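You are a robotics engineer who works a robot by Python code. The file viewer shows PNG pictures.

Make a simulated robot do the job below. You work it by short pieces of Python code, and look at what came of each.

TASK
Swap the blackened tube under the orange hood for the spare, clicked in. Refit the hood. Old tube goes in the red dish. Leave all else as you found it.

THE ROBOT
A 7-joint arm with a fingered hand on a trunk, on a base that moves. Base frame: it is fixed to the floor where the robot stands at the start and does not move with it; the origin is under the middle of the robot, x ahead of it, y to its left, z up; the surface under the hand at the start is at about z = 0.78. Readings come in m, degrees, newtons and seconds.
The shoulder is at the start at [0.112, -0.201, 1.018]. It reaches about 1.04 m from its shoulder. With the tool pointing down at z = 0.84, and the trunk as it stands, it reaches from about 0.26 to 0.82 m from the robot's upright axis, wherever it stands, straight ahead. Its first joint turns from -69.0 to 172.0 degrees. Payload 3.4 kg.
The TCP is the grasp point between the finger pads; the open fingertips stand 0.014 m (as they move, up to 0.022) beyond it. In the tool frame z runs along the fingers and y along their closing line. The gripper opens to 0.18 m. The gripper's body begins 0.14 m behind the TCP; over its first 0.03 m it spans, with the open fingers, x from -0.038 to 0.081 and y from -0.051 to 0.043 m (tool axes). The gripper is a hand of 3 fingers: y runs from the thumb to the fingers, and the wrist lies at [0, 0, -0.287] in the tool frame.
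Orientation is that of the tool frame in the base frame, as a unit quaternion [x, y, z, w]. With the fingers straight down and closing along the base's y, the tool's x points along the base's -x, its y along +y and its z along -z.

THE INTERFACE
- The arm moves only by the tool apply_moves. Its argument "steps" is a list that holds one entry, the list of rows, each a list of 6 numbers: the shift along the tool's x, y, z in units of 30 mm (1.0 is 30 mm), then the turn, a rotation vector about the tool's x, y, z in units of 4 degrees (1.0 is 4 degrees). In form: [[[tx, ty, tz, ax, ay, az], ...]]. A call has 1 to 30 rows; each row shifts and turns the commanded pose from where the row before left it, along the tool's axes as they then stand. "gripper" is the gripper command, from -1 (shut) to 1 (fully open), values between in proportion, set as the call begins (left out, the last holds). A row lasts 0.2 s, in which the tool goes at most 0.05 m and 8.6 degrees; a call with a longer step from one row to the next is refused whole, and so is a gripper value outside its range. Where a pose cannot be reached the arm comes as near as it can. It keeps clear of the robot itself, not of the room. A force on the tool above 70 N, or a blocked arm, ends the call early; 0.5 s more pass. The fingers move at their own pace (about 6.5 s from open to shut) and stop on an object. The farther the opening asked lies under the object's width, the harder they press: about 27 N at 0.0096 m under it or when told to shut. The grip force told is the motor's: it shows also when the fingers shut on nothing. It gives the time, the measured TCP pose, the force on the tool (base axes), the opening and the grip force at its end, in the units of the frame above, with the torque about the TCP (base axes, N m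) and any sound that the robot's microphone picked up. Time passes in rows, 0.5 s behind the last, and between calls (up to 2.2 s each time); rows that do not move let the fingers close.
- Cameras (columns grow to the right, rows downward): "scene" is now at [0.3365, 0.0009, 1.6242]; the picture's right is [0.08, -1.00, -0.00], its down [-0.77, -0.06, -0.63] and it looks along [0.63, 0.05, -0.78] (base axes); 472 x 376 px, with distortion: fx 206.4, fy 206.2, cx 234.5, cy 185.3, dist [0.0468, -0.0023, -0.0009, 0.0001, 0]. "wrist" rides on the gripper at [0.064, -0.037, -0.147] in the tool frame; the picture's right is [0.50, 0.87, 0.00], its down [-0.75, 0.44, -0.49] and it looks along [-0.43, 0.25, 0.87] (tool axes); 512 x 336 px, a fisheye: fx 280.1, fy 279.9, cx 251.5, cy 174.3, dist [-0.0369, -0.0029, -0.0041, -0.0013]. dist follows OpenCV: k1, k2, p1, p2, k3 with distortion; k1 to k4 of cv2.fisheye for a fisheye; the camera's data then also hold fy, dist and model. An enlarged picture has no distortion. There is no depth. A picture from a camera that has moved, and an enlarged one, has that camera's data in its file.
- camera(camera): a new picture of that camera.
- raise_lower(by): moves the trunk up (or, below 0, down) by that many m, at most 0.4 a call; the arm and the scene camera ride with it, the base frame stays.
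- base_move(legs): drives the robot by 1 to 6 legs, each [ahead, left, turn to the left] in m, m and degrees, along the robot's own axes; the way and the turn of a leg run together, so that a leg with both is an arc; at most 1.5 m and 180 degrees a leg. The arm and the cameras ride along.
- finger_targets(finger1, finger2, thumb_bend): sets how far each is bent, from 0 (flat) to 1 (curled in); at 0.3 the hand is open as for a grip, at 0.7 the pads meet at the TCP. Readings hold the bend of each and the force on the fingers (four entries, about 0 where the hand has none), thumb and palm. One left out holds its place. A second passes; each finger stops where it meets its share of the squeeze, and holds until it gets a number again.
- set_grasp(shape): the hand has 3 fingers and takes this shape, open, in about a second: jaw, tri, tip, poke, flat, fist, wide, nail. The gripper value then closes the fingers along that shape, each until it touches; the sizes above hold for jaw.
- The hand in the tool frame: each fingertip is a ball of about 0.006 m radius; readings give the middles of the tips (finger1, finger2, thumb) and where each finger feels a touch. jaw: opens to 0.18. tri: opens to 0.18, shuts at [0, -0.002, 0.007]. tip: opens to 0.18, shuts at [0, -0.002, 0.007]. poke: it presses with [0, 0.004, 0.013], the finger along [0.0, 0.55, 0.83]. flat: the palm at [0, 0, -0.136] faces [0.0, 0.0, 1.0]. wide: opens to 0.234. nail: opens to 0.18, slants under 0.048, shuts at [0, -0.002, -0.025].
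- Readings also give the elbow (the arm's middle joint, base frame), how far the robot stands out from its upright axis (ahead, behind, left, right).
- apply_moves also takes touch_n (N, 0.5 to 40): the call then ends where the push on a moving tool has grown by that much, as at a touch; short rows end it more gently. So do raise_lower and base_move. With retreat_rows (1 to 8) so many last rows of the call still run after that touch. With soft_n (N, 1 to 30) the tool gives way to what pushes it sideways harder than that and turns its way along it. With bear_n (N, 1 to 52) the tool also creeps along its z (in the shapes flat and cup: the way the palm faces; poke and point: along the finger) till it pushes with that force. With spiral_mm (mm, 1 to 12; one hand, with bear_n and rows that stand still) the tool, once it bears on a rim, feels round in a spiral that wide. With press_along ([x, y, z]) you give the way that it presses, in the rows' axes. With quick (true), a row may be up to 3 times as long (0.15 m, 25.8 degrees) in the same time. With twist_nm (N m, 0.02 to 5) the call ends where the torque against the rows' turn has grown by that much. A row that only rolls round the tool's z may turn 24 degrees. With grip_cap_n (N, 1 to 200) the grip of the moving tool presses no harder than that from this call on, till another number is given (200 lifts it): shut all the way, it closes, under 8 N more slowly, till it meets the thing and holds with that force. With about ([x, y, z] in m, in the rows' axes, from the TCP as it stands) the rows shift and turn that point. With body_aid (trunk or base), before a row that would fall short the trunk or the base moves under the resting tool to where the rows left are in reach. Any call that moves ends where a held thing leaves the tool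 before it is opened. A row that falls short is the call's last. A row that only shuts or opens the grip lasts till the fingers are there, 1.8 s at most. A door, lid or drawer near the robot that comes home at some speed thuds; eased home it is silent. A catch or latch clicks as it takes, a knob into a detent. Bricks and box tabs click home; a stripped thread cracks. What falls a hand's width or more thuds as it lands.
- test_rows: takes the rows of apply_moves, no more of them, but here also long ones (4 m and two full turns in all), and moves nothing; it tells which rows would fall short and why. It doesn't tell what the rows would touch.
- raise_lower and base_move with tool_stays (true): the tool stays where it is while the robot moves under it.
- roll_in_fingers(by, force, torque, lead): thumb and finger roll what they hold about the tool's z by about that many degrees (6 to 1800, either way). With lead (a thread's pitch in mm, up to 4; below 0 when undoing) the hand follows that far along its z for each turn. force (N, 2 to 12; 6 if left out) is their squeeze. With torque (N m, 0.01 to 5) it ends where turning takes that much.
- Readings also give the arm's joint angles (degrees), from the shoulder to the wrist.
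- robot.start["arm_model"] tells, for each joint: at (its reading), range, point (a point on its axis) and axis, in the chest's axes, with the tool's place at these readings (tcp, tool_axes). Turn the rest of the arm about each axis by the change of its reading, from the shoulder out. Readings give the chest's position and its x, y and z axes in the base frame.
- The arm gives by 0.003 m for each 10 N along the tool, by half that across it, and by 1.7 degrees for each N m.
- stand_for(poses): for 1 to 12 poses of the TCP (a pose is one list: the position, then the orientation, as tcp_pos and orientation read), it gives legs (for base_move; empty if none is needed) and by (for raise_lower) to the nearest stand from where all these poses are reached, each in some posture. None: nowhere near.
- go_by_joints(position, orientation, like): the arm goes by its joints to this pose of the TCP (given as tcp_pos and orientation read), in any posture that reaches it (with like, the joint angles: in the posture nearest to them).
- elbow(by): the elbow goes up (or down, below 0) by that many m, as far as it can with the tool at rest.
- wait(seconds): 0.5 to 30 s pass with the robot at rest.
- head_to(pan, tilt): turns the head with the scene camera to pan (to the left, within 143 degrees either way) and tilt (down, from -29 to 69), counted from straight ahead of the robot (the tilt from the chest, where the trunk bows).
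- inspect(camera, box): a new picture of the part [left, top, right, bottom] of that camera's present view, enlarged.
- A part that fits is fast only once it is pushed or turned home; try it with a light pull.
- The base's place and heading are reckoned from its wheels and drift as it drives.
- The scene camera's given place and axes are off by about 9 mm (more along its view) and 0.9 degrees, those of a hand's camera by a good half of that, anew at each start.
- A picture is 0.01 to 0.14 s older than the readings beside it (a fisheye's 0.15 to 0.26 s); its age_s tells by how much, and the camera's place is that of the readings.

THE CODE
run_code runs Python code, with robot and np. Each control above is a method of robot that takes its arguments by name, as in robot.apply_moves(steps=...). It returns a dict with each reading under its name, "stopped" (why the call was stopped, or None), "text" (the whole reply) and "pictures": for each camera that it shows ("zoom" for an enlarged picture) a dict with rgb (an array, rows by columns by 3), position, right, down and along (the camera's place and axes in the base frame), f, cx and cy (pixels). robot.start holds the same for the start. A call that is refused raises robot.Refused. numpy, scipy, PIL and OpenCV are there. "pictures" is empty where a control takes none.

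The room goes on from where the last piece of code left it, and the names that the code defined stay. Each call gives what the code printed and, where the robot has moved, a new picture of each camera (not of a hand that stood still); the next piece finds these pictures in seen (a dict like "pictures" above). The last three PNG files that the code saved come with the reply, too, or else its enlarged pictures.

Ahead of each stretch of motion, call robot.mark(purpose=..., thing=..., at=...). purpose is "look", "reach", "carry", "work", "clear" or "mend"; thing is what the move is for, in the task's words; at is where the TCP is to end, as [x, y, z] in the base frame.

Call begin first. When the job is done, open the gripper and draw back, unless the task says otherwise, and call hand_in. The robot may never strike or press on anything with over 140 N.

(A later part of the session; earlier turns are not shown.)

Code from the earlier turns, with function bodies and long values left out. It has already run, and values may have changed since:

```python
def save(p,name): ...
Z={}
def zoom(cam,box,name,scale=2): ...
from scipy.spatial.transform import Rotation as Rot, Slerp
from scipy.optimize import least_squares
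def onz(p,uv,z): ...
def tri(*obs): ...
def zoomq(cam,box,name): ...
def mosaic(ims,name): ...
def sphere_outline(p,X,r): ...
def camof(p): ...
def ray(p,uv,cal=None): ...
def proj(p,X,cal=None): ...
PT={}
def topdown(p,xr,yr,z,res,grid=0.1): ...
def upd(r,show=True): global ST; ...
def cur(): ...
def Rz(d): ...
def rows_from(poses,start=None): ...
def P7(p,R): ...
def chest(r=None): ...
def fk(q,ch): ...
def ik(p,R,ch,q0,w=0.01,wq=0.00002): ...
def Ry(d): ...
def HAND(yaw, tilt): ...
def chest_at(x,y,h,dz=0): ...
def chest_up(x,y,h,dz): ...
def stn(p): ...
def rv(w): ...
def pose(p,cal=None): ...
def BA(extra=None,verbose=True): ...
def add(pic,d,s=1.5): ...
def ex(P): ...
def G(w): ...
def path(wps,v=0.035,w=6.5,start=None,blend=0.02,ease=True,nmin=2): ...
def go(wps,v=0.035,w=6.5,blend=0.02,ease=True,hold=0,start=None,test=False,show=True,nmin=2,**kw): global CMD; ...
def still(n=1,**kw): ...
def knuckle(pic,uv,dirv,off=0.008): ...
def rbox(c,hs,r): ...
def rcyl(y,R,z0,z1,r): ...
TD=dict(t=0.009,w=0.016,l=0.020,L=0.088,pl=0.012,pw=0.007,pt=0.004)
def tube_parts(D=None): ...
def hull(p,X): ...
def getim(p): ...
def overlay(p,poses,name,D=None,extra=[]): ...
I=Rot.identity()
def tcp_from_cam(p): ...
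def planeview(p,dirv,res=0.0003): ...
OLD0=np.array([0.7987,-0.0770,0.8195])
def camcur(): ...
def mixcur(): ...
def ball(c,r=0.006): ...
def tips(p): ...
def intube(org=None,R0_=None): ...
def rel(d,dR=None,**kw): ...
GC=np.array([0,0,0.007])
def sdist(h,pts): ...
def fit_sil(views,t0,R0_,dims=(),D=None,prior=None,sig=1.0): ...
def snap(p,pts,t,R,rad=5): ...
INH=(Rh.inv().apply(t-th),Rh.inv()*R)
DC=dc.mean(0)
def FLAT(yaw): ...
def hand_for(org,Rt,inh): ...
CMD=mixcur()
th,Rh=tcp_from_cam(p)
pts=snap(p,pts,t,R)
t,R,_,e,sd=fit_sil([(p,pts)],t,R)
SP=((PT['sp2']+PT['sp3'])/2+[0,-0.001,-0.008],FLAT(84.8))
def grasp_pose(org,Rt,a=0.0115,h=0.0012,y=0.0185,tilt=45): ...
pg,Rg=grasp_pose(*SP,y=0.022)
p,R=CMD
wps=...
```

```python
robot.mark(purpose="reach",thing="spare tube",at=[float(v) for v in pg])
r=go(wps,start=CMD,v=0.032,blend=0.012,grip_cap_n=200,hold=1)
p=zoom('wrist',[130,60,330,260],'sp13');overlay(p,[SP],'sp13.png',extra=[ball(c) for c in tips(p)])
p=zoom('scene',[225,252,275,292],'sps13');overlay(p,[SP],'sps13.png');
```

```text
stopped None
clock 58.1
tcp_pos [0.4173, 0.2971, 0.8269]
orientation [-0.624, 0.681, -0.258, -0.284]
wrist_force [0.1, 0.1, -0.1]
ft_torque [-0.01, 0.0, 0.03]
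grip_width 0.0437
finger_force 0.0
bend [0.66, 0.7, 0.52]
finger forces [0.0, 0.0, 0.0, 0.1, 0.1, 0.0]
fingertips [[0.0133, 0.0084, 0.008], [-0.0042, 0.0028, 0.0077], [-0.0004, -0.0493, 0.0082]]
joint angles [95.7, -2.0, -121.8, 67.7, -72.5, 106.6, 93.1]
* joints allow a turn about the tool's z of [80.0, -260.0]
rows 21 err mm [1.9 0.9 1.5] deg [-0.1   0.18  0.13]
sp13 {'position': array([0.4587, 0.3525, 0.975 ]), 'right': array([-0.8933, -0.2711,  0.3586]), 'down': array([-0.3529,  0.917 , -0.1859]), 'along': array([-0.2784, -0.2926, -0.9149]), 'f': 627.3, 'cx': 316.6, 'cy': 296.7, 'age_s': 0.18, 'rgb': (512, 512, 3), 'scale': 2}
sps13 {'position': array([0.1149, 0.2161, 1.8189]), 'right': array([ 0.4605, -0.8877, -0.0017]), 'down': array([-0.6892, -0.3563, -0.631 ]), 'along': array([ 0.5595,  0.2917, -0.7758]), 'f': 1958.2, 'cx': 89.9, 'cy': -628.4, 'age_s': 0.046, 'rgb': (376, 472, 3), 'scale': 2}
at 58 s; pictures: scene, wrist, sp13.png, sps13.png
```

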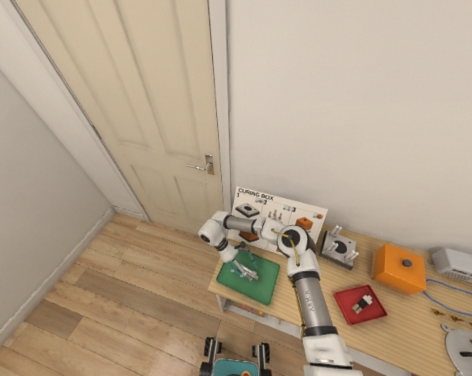

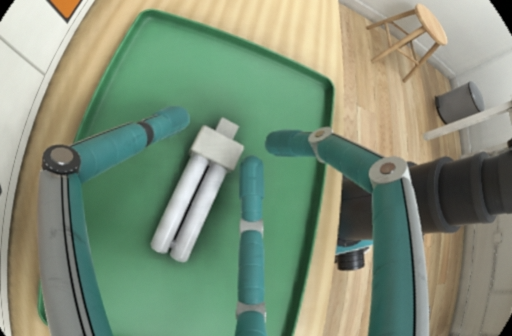

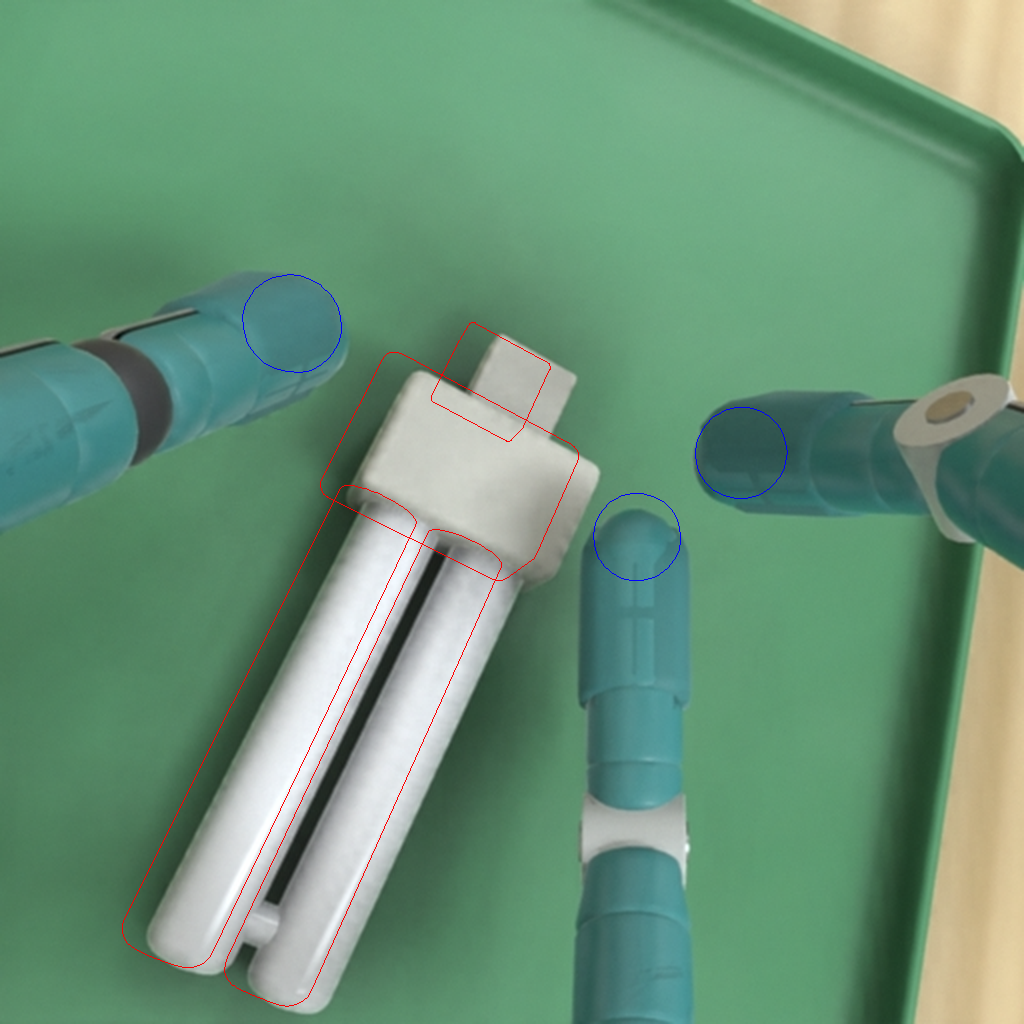

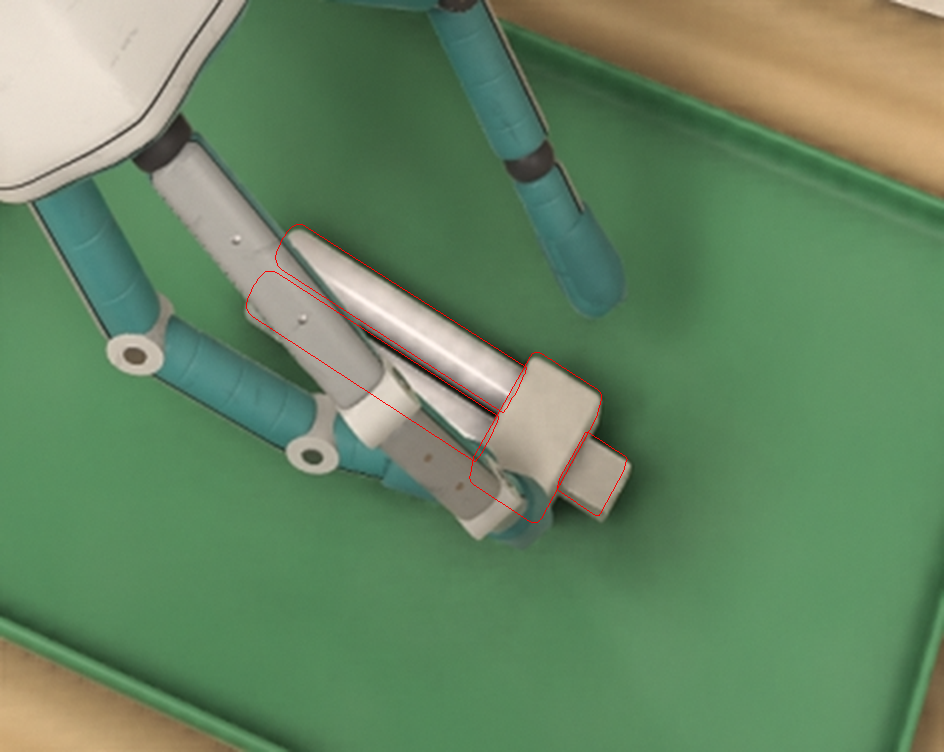

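```python
print('bridge',tri((Z['spare'],(240,305)),(Z['cardw2'],(935,413))))
print('post',tri((Z['spare'],(785,373)),(Z['cardw2'],(848,262))),tri((Z['spare'],(750,476)),(Z['cardw2'],(896,220))))
p=Z['sp13']
pts={0:[(420,371),(445,381),(570,449),(599,472),(385,422),(362,468),(580,521),(555,575),(437,546)],1:[(340,550),(270,690),(200,828),(147,937),(175,966),(210,973),(280,858),(380,651)],2:[(420,611),(340,778),(248,975),(275,1004),(315,1013),(370,914),(440,759),(505,615)],3:[(482,360),(515,340),(560,364),(564,406)]}
t,R,_,e,sd=fit_sil([(p,pts)],SP[0]+[-0.004,0,0],SP[1]);pts=snap(p,pts,t,R);SPPTS=pts
t,R,D2,e,sd=fit_sil([(p,pts)],t,R,dims=('pl','pw','pt','L','l','t'));print(t,(SP[1].inv()*R).as_rotvec(degrees=True),e,D2,sd)
overlay(p,[(t,R)],'sp13.png',D2)
ps=Z['spare'];pts2={0:[(620,265),(680,278),(735,296),(752,312),(742,345),(685,500),(665,534),(600,520),(530,497)],1:[(300,220),(450,252),(570,279),(199,262),(210,228),(320,320),(500,359)],2:[(320,338),(500,377),(155,372),(167,330),(250,417),(400,449),(500,470)],3:[(750,363),(799,383),(785,425),(757,482),(715,472)]}
t2,R2,_,e,sd=fit_sil([(ps,pts2)],*SP);pts2=snap(ps,pts2,t2,R2);t2,R2,D3,e,sd=fit_sil([(ps,pts2)],t2,R2,dims=('pl','pw','pt','L','l','t'));print(t2,(SP[1].inv()*R2).as_rotvec(degrees=True),e,D3,sd)
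overlay(ps,[(t2,R2)],'o2.png',D3);
```

```text
bridge (array([0.4437, 0.3561, 0.7931]), [0.0, 0.0])
post (array([0.4416, 0.2652, 0.7977]), [0.0005, 0.0005]) (array([0.4276, 0.2662, 0.7975]), [0.0003, 0.0003])
[0.4318 0.2787 0.7951] [0.6363 3.0997 0.9232] 0.6100316099250076 {'t': np.float64(0.007250901201240914), 'w': 0.016, 'l': np.float64(0.01930277991856921), 'L': np.float64(0.08776403937458332), 'pl': np.float64(0.012303616289077527), 'pw': np.float64(0.006977079881187426), 'pt': np.float64(0.0033918683306270515)} [0.0002 0.0004 0.0012 0.0212 0.0226 0.0025 0.0008 0.0002 0.0018 0.0004
 0.0006 0.001 ]
[0.4346 0.2747 0.8029] [ 0.6033  1.2981 -1.4607] 0.6155968034960487 {'t': np.float64(0.008864738980649793), 'w': 0.016, 'l': np.float64(0.019207146928948607), 'L': np.float64(0.08651663922573706), 'pl': np.float64(0.012526461219926743), 'pw': np.float64(0.006950270506908954), 'pt': np.float64(0.0045484209491988056)} [0.0005 0.0014 0.0048 0.0743 0.0148 0.0049 0.0008 0.0001 0.0018 0.0019
 0.0013 0.0013]
at 58 s; pictures: sp13.png, o2.png
```

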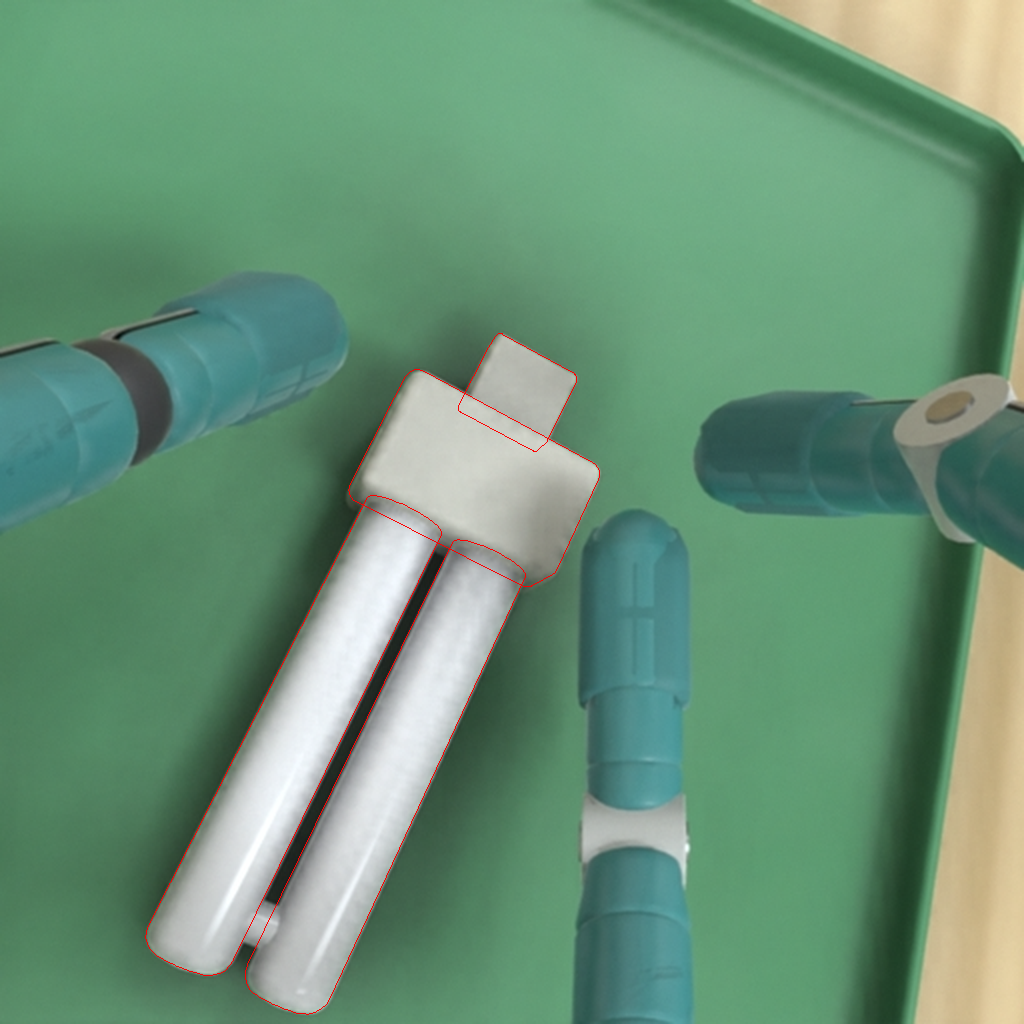

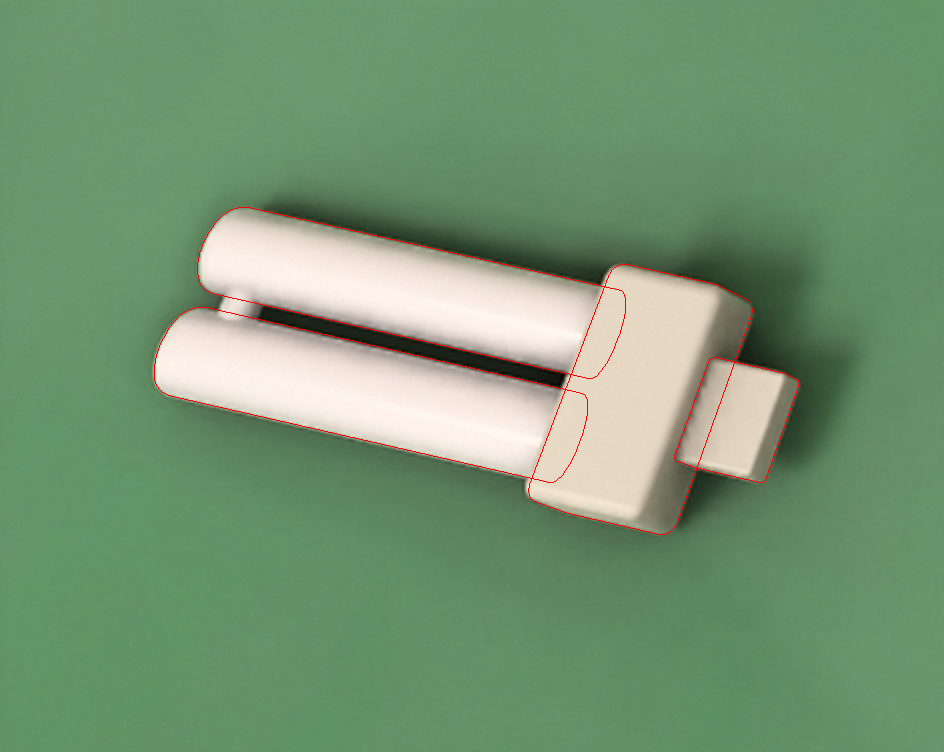

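```python
TD.update(l=0.0197,pl=0.0123)
t,R,_,e,sd=fit_sil([(Z['sp13'],SPPTS)],t,SP[1],prior=[1,1,1,1e-3,1e-3,1]);print(t,(R*SP[1].inv()).as_rotvec(degrees=True),e,sd)
BIAS=np.array([-0.0005,0.001,0])
th,Rh=tcp_from_cam(Z['sp13']);print(th)
yaw=84.8+(R*SP[1].inv()).as_rotvec(degrees=True)[2]
SP=(t-Rh.apply(BIAS),FLAT(yaw));print(SP[0],yaw)
r=upd(robot.finger_targets(finger1=0.70,finger2=0.70,thumb_bend=0.52))
pg,Rg=grasp_pose(*SP,y=0.0200,h=0.0012);print(pg)
r=go([(pg+[0,0,0.016],Rg),(pg+[0,0,0.003],Rg)],start=(th,Rh),v=0.006,blend=0.003,touch_n=2,hold=1)
intube(*SP)
p=zoom('wrist',[130,80,330,280],'sp14');overlay(p,[(t,R)],'sp14.png',extra=[ball(c) for c in tips(p)])
p=zoom('scene',[235,260,270,288],'sps14')
```

```text
[0.4315 0.2783 0.7922] [-0.0121  0.0034 -0.86  ] 2.094385306782278 [0.0001 0.0001 0.0004 0.001  0.001  0.0013]
[0.4157 0.297  0.8262]
[0.4325 0.2779 0.7925] 83.93995207313891
stopped None
clock 59.0
tcp_pos [0.4171, 0.2971, 0.8267]
orientation [-0.624, 0.681, -0.258, -0.284]
wrist_force [-0.5, 0.5, 0.1]
ft_torque [0.01, 0.01, -0.01]
grip_width 0.0359
finger_force 0.0
bend [0.7, 0.7, 0.52]
finger forces [0.0, 0.0, 0.1, 0.0, 0.0, 0.1]
fingertips [[0.0062, 0.0024, 0.0076], [-0.0063, 0.0029, 0.0081], [-0.0008, -0.0473, 0.0073]]
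joint angles [95.7, -1.9, -121.8, 67.7, -72.5, 106.6, 93.1]
* mean force [-0.3, 0.01, 0.15]
[0.4143 0.2963 0.7987]
stopped None
clock 60.9
tcp_pos [0.4166, 0.2984, 0.8039]
orientation [-0.617, 0.688, -0.255, -0.284]
wrist_force [-0.1, -0.6, 0.6]
ft_torque [0.0, 0.0, 0.03]
grip_width 0.0359
finger_force 0.1
bend [0.7, 0.7, 0.52]
finger forces [0.0, 0.0, 0.0, 0.0, 0.0, 0.0]
fingertips [[0.0062, 0.0024, 0.0076], [-0.0063, 0.0029, 0.0081], [-0.0008, -0.0473, 0.0073]]
joint angles [93.4, -2.4, -122.7, 66.0, -73.4, 105.0, 93.5]
* joints allow a turn about the tool's z of [80.0, -260.0]
rows 8 err mm [2.3 2.1 2.2] deg [ 0.11 -0.04 -0.16]
tips in tube frame mm [[-9.0, 20.9, 8.3], [0.2, 21.4, 16.8], [-4.3, -28.8, 13.4]]
sp14 {'position': array([0.4585, 0.3515, 0.9503]), 'right': array([-0.8985, -0.2595,  0.3543]), 'down': array([-0.3389,  0.9226, -0.1841]), 'along': array([-0.2791, -0.2855, -0.9168]), 'f': 629.1, 'cx': 315.9, 'cy': 239.5, 'age_s': 0.177, 'rgb': (512, 512, 3), 'scale': 2}
sps14 {'position': array([0.1149, 0.216 , 1.8189]), 'right': array([ 0.4604, -0.8877, -0.0018]), 'down': array([-0.6892, -0.3562, -0.631 ]), 'along': array([ 0.5595,  0.2917, -0.7758]), 'f': 2799.3, 'cx': -6.6, 'cy': -1006.4, 'age_s': 0.043, 'rgb': (376, 472, 3), 'scale': 2}
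at 61 s; pictures: scene, wrist, sp14.png, sps14.png
```

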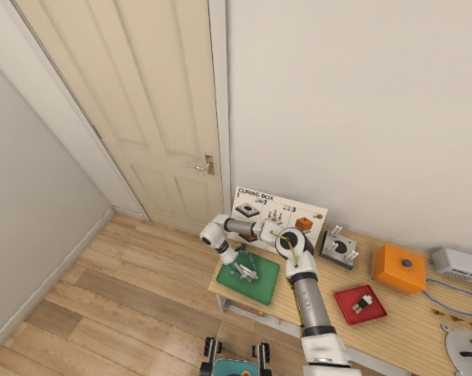

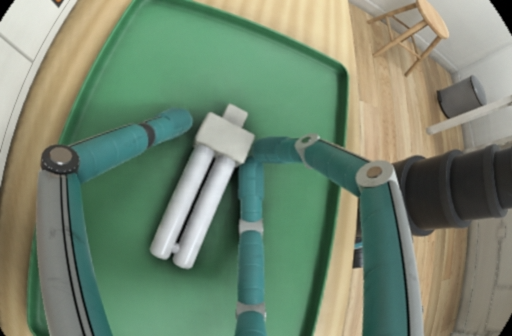

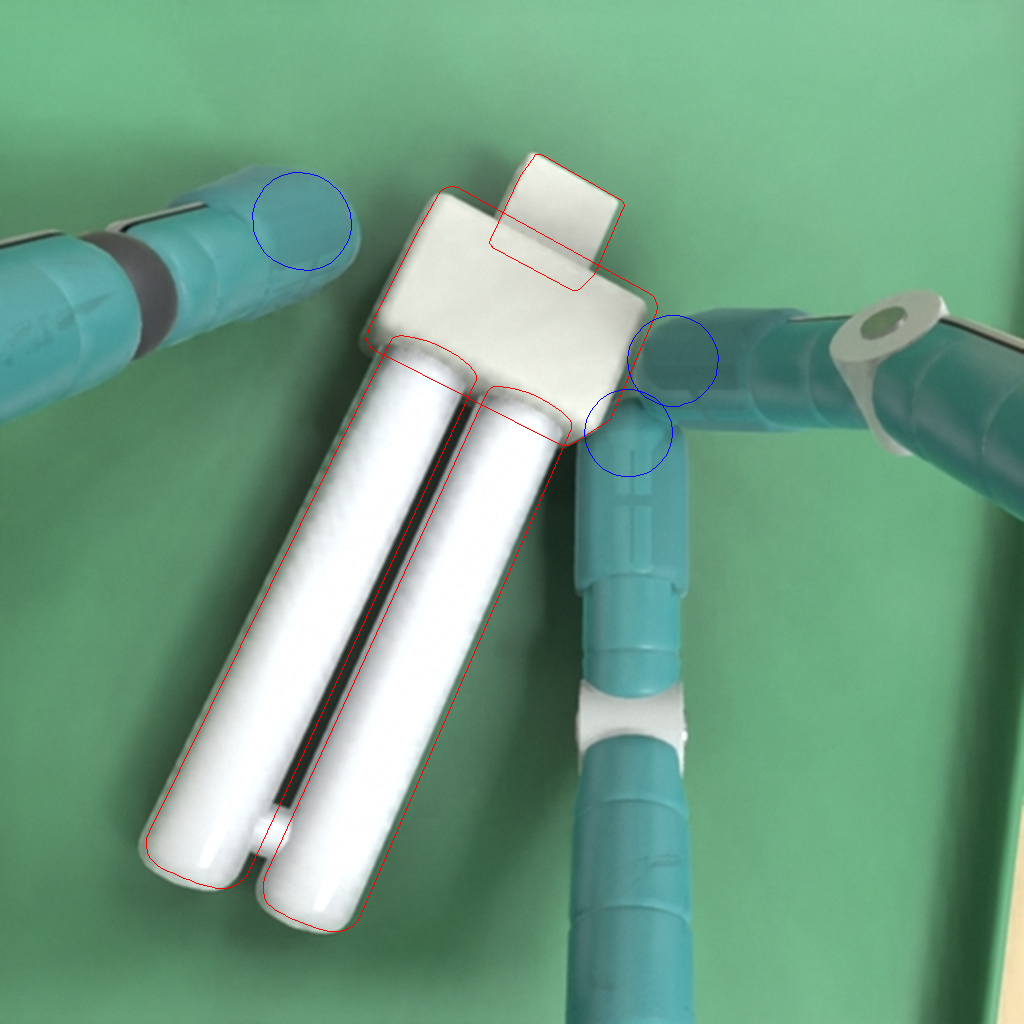

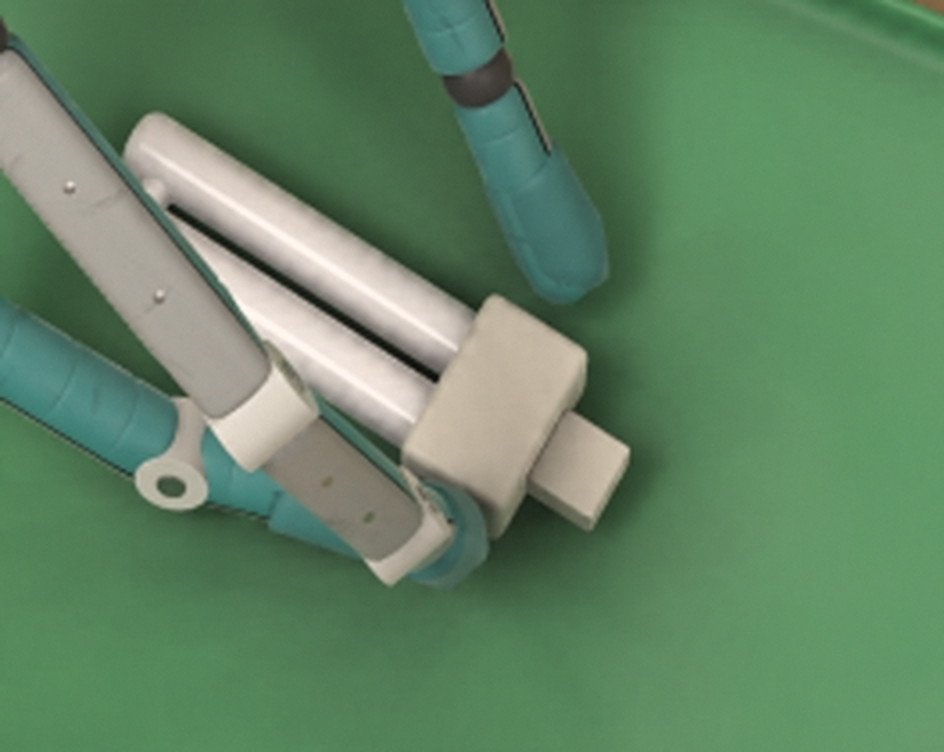

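```python
r=rel(SP[1].apply([0.0042,0.0003,-0.0012]),v=0.001,ease=False,touch_n=1.2,hold=2);intube(*SP)
p=zoom('wrist',[165,85,305,205],'sp15');overlay(p,[(t,R)],'sp15o.png',extra=[ball(c) for c in tips(p)])
p=zoom('scene',[235,260,270,288],'sps15')
```

```text
stopped stopped in row 4: the force on the tool changed by as much as was asked; the commanded pose now lies on the row's line, as far along as the tool got
clock 62.3
tcp_pos [0.4166, 0.2964, 0.8009]
orientation [-0.618, 0.688, -0.255, -0.283]
wrist_force [-0.3, 0.0, 0.9]
ft_torque [-0.03, 0.01, -0.02]
grip_width 0.0359
finger_force 0.4
bend [0.7, 0.7, 0.52]
finger forces [0.0, 1.0, 0.0, 0.0, 0.0, 0.0]
fingertips [[0.0059, 0.0044, 0.0083], [-0.0063, 0.0043, 0.0072], [-0.0008, -0.0473, 0.0073]]
joint angles [93.3, -2.3, -122.7, 66.0, -73.5, 104.8, 93.5]
* touch [None, [-0.0151, 0.005, 0.0083], None]
* joints allow a turn about the tool's z of [80.0, -260.0]
* stopped in row 4 the force on the tool changed by as much as was asked; the commanded pose now lies on the row's line, as far along as the tool got
rows 7 err mm [2.7 1.2 3.4] deg [ 0.22 -0.09 -0.05]
tips in tube frame mm [[-6.6, 22.1, 6.0], [1.3, 21.9, 15.5], [-2.6, -29.7, 11.4]]
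sp15 {'position': array([0.4597, 0.3491, 0.95  ]), 'right': array([-0.8992, -0.2587,  0.3528]), 'down': array([-0.3374,  0.9233, -0.1832]), 'along': array([-0.2783, -0.2837, -0.9176]), 'f': 956.7, 'cx': 319.1, 'cy': 366.0, 'age_s': 0.192, 'rgb': (512, 512, 3), 'scale': 2}
sps15 {'position': array([0.1148, 0.2159, 1.8189]), 'right': array([ 0.4604, -0.8877, -0.0018]), 'down': array([-0.6891, -0.3562, -0.631 ]), 'along': array([ 0.5595,  0.2918, -0.7758]), 'f': 2799.3, 'cx': -6.6, 'cy': -1006.4, 'age_s': 0.025, 'rgb': (376, 472, 3), 'scale': 2}
at 62 s; pictures: scene, wrist, sp15.png, sp15o.png, sps15.png
```

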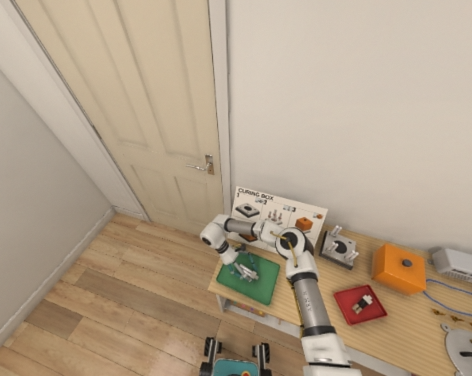

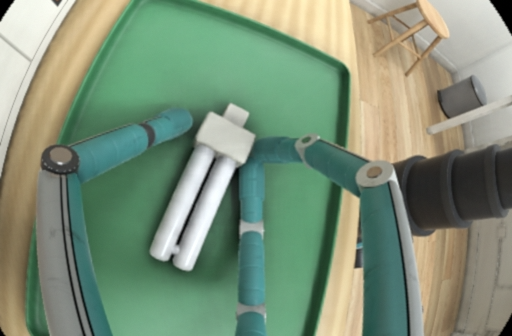

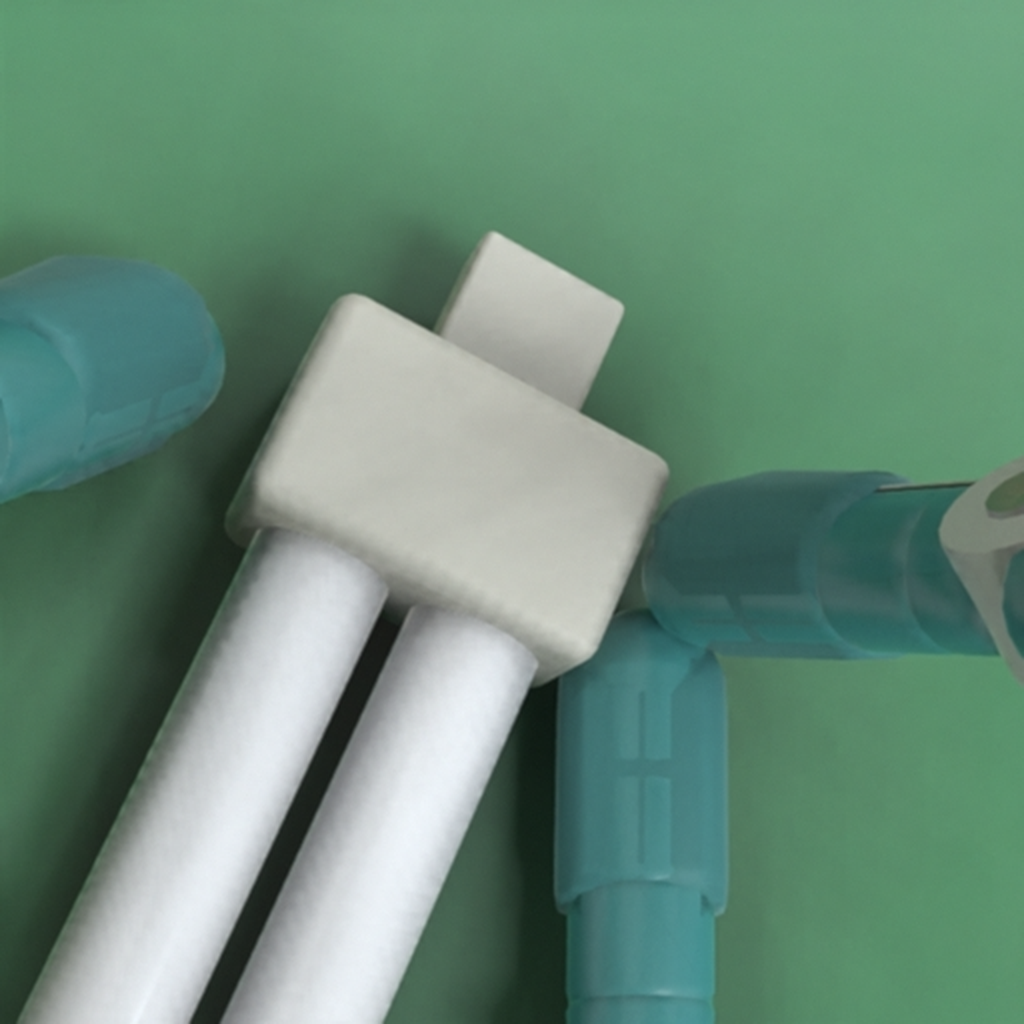

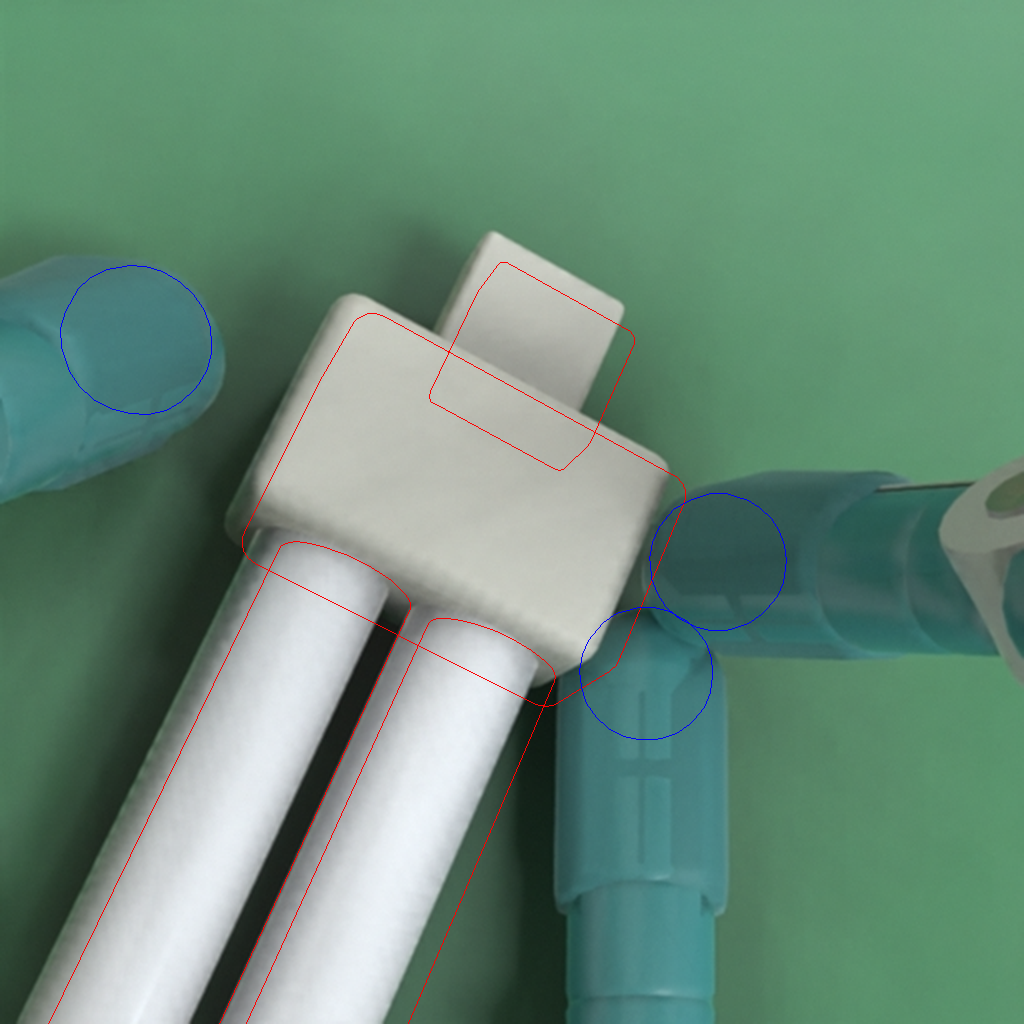

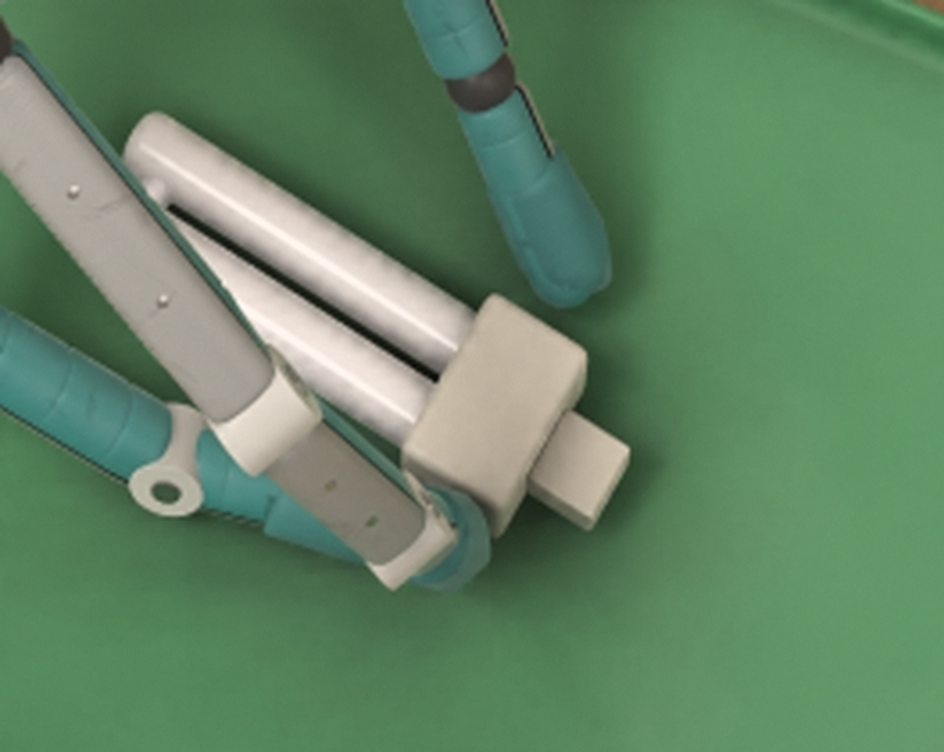

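```python
_S=np.array([[np.cos(a)*np.cos(b),np.sin(a)*np.cos(b),np.sin(b)] for a in np.linspace(0,np.pi/2,6) for b in np.linspace(0,np.pi/2,6)])
def rbox(c,hs,r):
    return np.concatenate([np.array(c)+np.array([i,j,k])*(np.array(hs)-r+r*_S) for i in(-1,1) for j in(-1,1) for k in(-1,1)])
_A=np.linspace(0,2*np.pi,48,endpoint=False)
def rcyl(y,R,z0,z1,r):
    prof=[(R,z0)]+[(R-r+r*np.cos(t),z1-r+r*np.sin(t)) for t in np.linspace(0,np.pi/2,7)]
    return np.concatenate([np.c_[q*np.cos(_A),y+q*np.sin(_A),np.full(48,z)] for q,z in prof])
TD.update(gy=0.007,gr=0.006,br=0.002,er=0.003,pr=0.0008,l=0.02,pl=0.012)
def tube_parts(D=None):
    D=D or TD
    return [rbox([0,0,D['l']/2],[D['t'],D['w'],D['l']/2],D['br']),rcyl(-D['gy'],D['gr'],D['l'],D['L'],D['er']),rcyl(D['gy'],D['gr'],D['l'],D['L'],D['er']),rbox([0,0,-D['pl']/2+0.001],[D['pt'],D['pw'],D['pl']/2+0.001],D['pr'])]
V=[]
def addview(name,pts,t,R,prior):
    p=Z[name];t,R_,_,e,sd=fit_sil([(p,pts)],t,R,prior=prior);pts=snap(p,pts,t,R_,4);V.append([p,pts,t,R if prior[3]<0.1 else R_,prior,name])
up=[1,1,1,.004,.004,.004];fl=[1,1,1,.004,.004,1];fr=[1]*6
addview('sp13',SPPTS,*SP,fl)
addview('sp15',{0:[(352,293),(400,314),(620,433),(668,470),(315,345),(270,435),(227,522),(655,515),(560,675),(398,620)],1:[(220,610),(120,815),(40,980),(345,680),(270,845),(205,985)],2:[(365,700),(300,845),(240,980),(510,730),(450,868),(400,982)],3:[(460,275),(445,308),(520,245),(600,290),(610,345),(592,385)]},*SP,fl)
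addview('oldw4',{0:[(559,73),(620,112),(760,216),(804,262),(783,326),(725,428),(520,130),(460,248),(432,312),(561,412)],1:[(420,388),(310,609),(260,709),(226,800),(255,855),(305,872),(410,713),(440,644)],2:[(450,682),(425,742),(363,890),(395,940),(440,951),(520,840),(560,742)]},OLD0,I,up)
addview('boxw4',{0:[(602,272),(545,316),(660,327),(711,420),(690,468),(486,400),(500,446)],1:[(510,496),(492,645),(483,720),(522,744)],2:[(661,550),(655,700),(590,793),(543,770)]},np.array([0.703,0.0075,0.819]),I,up)
addview('hold9',{0:[(484,193),(510,206),(640,304),(670,334),(455,219),(590,453)],1:[(200,647),(130,752),(95,815),(125,849),(162,859),(240,762),(300,668)],2:[(300,715),(206,868),(240,908),(275,916),(330,845),(400,727)],3:[(558,190),(545,208),(595,177),(640,209),(643,247),(630,268)]},np.array([0.7967,-0.076,0.9195]),Rot.from_rotvec([6.85,2.9,-1.2],degrees=True),fr)
addview('spare',pts2,*SP,fl)
dims=['t','l','L','pl','pw','pt','gy','gr','br','er'];nd=len(dims)
def fj(x):
    D=dict(TD);D.update({k:TD[k]+x[i] for i,k in enumerate(dims)});parts=tube_parts(D);res=[x[:nd]/0.002]
    for j,(p,pts,t,R,pr,_) in enumerate(V):
        y=x[nd+6*j:nd+6*j+6];Rr=Rot.from_rotvec(y[3:])*R;res.append(y/np.array(pr))
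        res.append(np.concatenate([sdist(hull(p,t+y[:3]+Rr.apply(parts[i])),q) for i,q in pts.items()]))
    return res
h=np.r_[[2e-5]*nd,np.tile([2e-5]*3+[5e-4]*3,len(V))];F=lambda x:np.concatenate(fj(x))
s=least_squares(F,np.zeros(len(h)),jac=lambda x:np.stack([(F(x+h*e)-F(x-h*e))/(2*h@e) for e in np.eye(len(h))],1),loss='soft_l1',x_scale='jac',max_nfev=12)
print({k:round(1000*(TD[k]+s.x[i]),2) for i,k in enumerate(dims)});rr=fj(s.x)
TD.update({k:TD[k]+s.x[i] for i,k in enumerate(dims)});FIT={}
for j,v in enumerate(V):
    y=s.x[nd+6*j:nd+6*j+6];FIT[v[5]]=(v[2]+y[:3],Rot.from_rotvec(y[3:])*v[3]);print(v[5],v[2]+y[:3],np.degrees(y[3:]),np.round(rr[2+2*j],1))
t,R=FIT['sp15'];th,Rh=tcp_from_cam(Z['sp15'])
for x in [[.0058,.0034,.0073],[-.0058,.0034,.0073],[0,-.047,.0073],[-0.0151,0.005,0.0083]]: print(np.round(1000*R.inv().apply(th+Rh.apply(x+BIAS)-t),1))
```

```text
{'t': np.float64(8.89), 'l': np.float64(19.75), 'L': np.float64(88.53), 'pl': np.float64(12.84), 'pw': np.float64(6.92), 'pt': np.float64(5.15), 'gy': np.float64(7.19), 'gr': np.float64(6.01), 'br': np.float64(1.82), 'er': np.float64(3.75)}
sp13 [0.4314 0.2781 0.7911] [-0.1624 -0.026   0.0204] [ -1.6  -0.3   0.4  -0.2   0.1   0.2   0.6   0.4 -10.2   0.3  -0.2  -0.5
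  -0.4   0.3   0.1   1.    0.7   0.5   0.4   0.8   0.2  -0.4  -0.9  -0.3
   0.2   0.3   0.1   0.3  -0.1]
sp15 [0.4334 0.2769 0.7917] [-0.1752  0.0976  0.0353] [-1.8 -0.7  0.1  0.3 -5.3 -6.2  0.6 -0.3  2.1 -5.8  1.4  0.3 -0.3  0.4
  0.2  0.1  0.4  0.4  0.4  0.8  0.  -0.5  1.2  1.2  0.3  0.7  0.  -0.2]
oldw4 [ 0.7989 -0.0773  0.8194] [-0.0952 -0.0335  0.0364] [-0.4  0.7  0.3 -1.1 -0.1  0.3 -0.3 -0.  -0.5  0.5  0.8 -0.   0.6 -0.3
  0.1 -0.1 -0.6 -0.7 -1.6 -1.6 -0.4 -0.1  0.4  0.1 -1.1]
boxw4 [0.7029 0.0065 0.8195] [-0.0721 -0.1222 -0.0144] [ 0.2  0.2 -0.2 -0.  -0.2 -0.1  0.4 -1.   0.1 -0.1 -0.1 -0.1  0.2  0.1
  0.1]
hold9 [ 0.7976 -0.0759  0.9194] [ 0.0389 -3.6981 -3.9709] [ 0.4  2.   0.4  0.   0.8  0.5 -2.2 -2.3  0.3  0.2  0.6 -0.4 -0.7 -1.9
  0.3 -0.5 -0.  -1.3 -1.3 -3.6 -0.7 -0.1 -0.8 -0.7 -0.8]
spare [0.4361 0.2795 0.7889] [-1.4596  0.0675  0.2235] [ 0.3  1.   0.3 -1.   0.5  0.5 -0.   0.4  1.1  0.3  0.7  0.9 -0.6 -0.4
 -0.   0.1  0.3  0.5  0.1 -0.4  0.8  0.9  0.8  0.4 -0.2 -1.5  0.6 -0.3]
[-7.6 23.   7.3]
[ 0.6 23.  15.6]
[ -3.6 -27.4  11.3]
[ 7.8 24.6 21.5]
at 62 s; pictures: none, as the robot has not moved
```

```python
TD.update(t=0.009,l=0.0198,L=0.0882,pl=0.0122,pw=0.00695,pt=0.004,gy=0.0072,gr=0.00597,br=0.002,er=0.0037)
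CMD=mixcur()
r=upd(robot.finger_targets(thumb_bend=0.572))
p=zoom('wrist',[165,85,305,205],'sp16')
```

```text
stopped None
clock 63.5
tcp_pos [0.4164, 0.2963, 0.8012]
orientation [-0.618, 0.687, -0.255, -0.284]
wrist_force [-0.5, 0.4, 2.3]
ft_torque [-0.03, 0.01, 0.0]
grip_width 0.0258
finger_force 8.5
bend [0.7, 0.69, 0.57]
finger forces [5.0, 5.1, 0.0, 0.0, 7.7, 0.1]
fingertips [[0.0042, 0.0049, 0.0079], [-0.0071, 0.0042, 0.0059], [-0.0008, -0.0364, 0.0067]]
joint angles [93.3, -2.3, -122.7, 66.0, -73.5, 104.9, 93.5]
* mean force [0.01, 0.04, 1.81]
* touch [[0.0036, 0.0012, 0.0073], [-0.0101, 0.0022, 0.0059], [-0.0006, -0.0313, 0.0072]]
sp16 {'position': array([0.4596, 0.349 , 0.9503]), 'right': array([-0.899 , -0.2586,  0.3534]), 'down': array([-0.3374,  0.9233, -0.1831]), 'along': array([-0.2789, -0.2838, -0.9174]), 'f': 956.7, 'cx': 319.1, 'cy': 366.0, 'age_s': 0.193, 'rgb': (512, 512, 3), 'scale': 2}
at 63 s; pictures: scene, wrist, sp16.png
```

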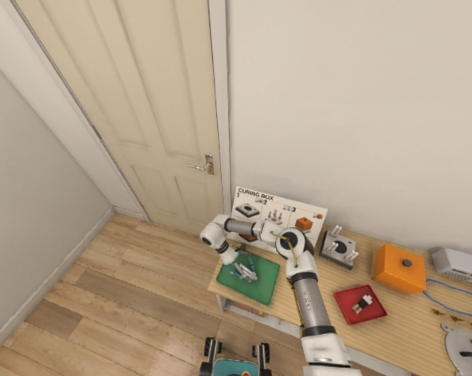

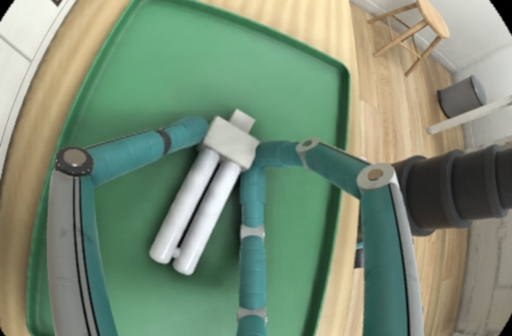

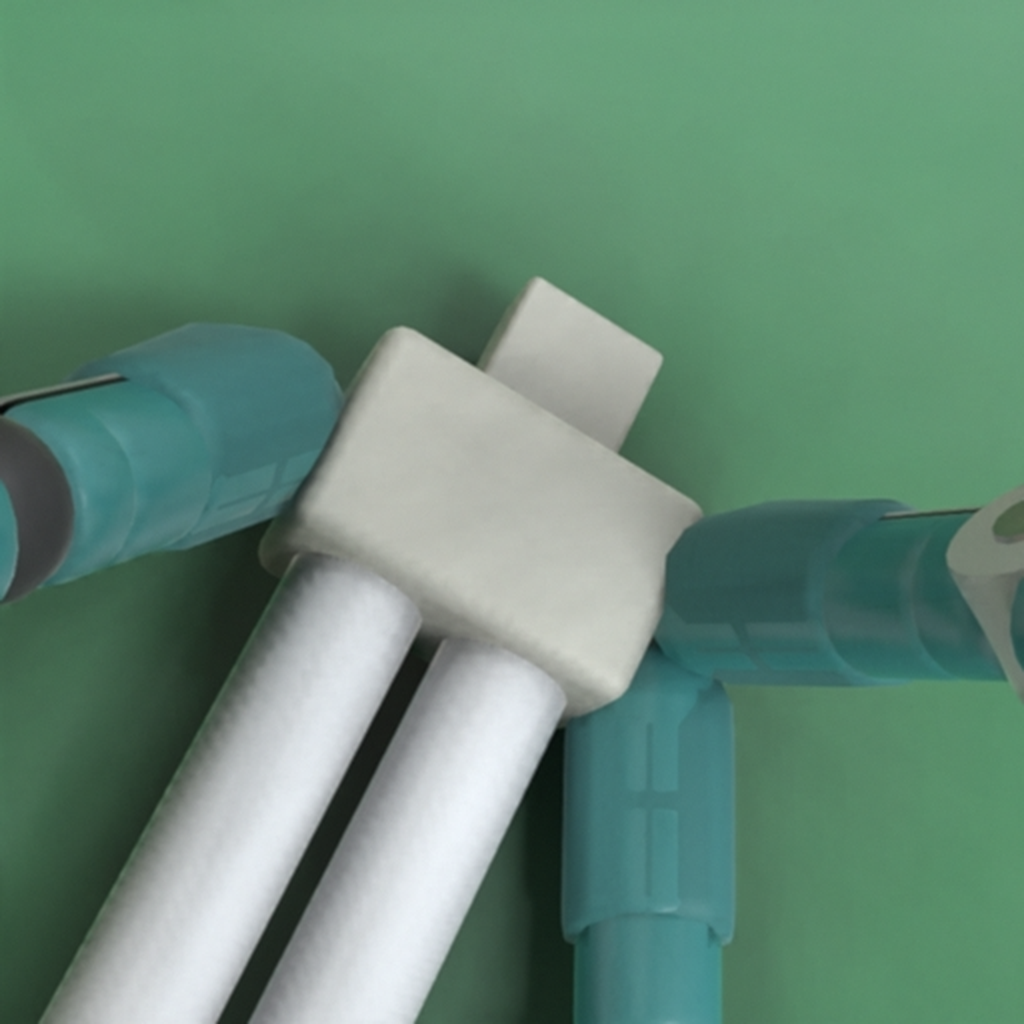

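```python
robot.mark(purpose="carry",thing="spare tube",at=[0.792,-0.061,0.852])
r=rel([0,0,0.03],v=0.008)
p=zoom('wrist',[130,85,330,285],'sp17')
p=zoom('scene',[232,254,272,286],'sps17')
```

```text
stopped None
clock 65.1
tcp_pos [0.4166, 0.2966, 0.8323]
orientation [-0.617, 0.688, -0.255, -0.284]
wrist_force [-0.5, 0.0, 0.4]
ft_torque [-0.02, 0.0, -0.01]
grip_width 0.0257
finger_force 8.7
bend [0.7, 0.69, 0.57]
finger forces [5.3, 3.6, 0.1, 0.0, 8.2, 0.0]
fingertips [[0.003, 0.0051, 0.0065], [-0.0084, 0.004, 0.0055], [-0.0008, -0.0364, 0.0067]]
joint angles [96.0, -1.3, -121.2, 68.6, -72.2, 106.7, 94.3]
* touch [[0.0028, 0.0006, 0.007], [-0.0078, 0.0005, 0.0051], [-0.0003, -0.0326, 0.0072]]
* joints allow a turn about the tool's z of [80.0, -260.0]
rows 6 err mm [-0.   0.9  1.5] deg [-0.05  0.02 -0.06]
sp17 {'position': array([0.4582, 0.3491, 0.9795]), 'right': array([-0.8993, -0.2592,  0.3522]), 'down': array([-0.3378,  0.9232, -0.1833]), 'along': array([-0.2776, -0.2838, -0.9178]), 'f': 628.4, 'cx': 316.3, 'cy': 225.3, 'age_s': 0.182, 'rgb': (512, 512, 3), 'scale': 2}
sps17 {'position': array([0.115 , 0.2159, 1.8189]), 'right': array([ 0.4604, -0.8877, -0.0018]), 'down': array([-0.6892, -0.3562, -0.6309]), 'along': array([ 0.5594,  0.2918, -0.7758]), 'f': 2453.6, 'cx': 29.1, 'cy': -812.4, 'age_s': 0.048, 'rgb': (376, 472, 3), 'scale': 2}
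at 65 s; pictures: scene, wrist, sp17.png, sps17.png
```

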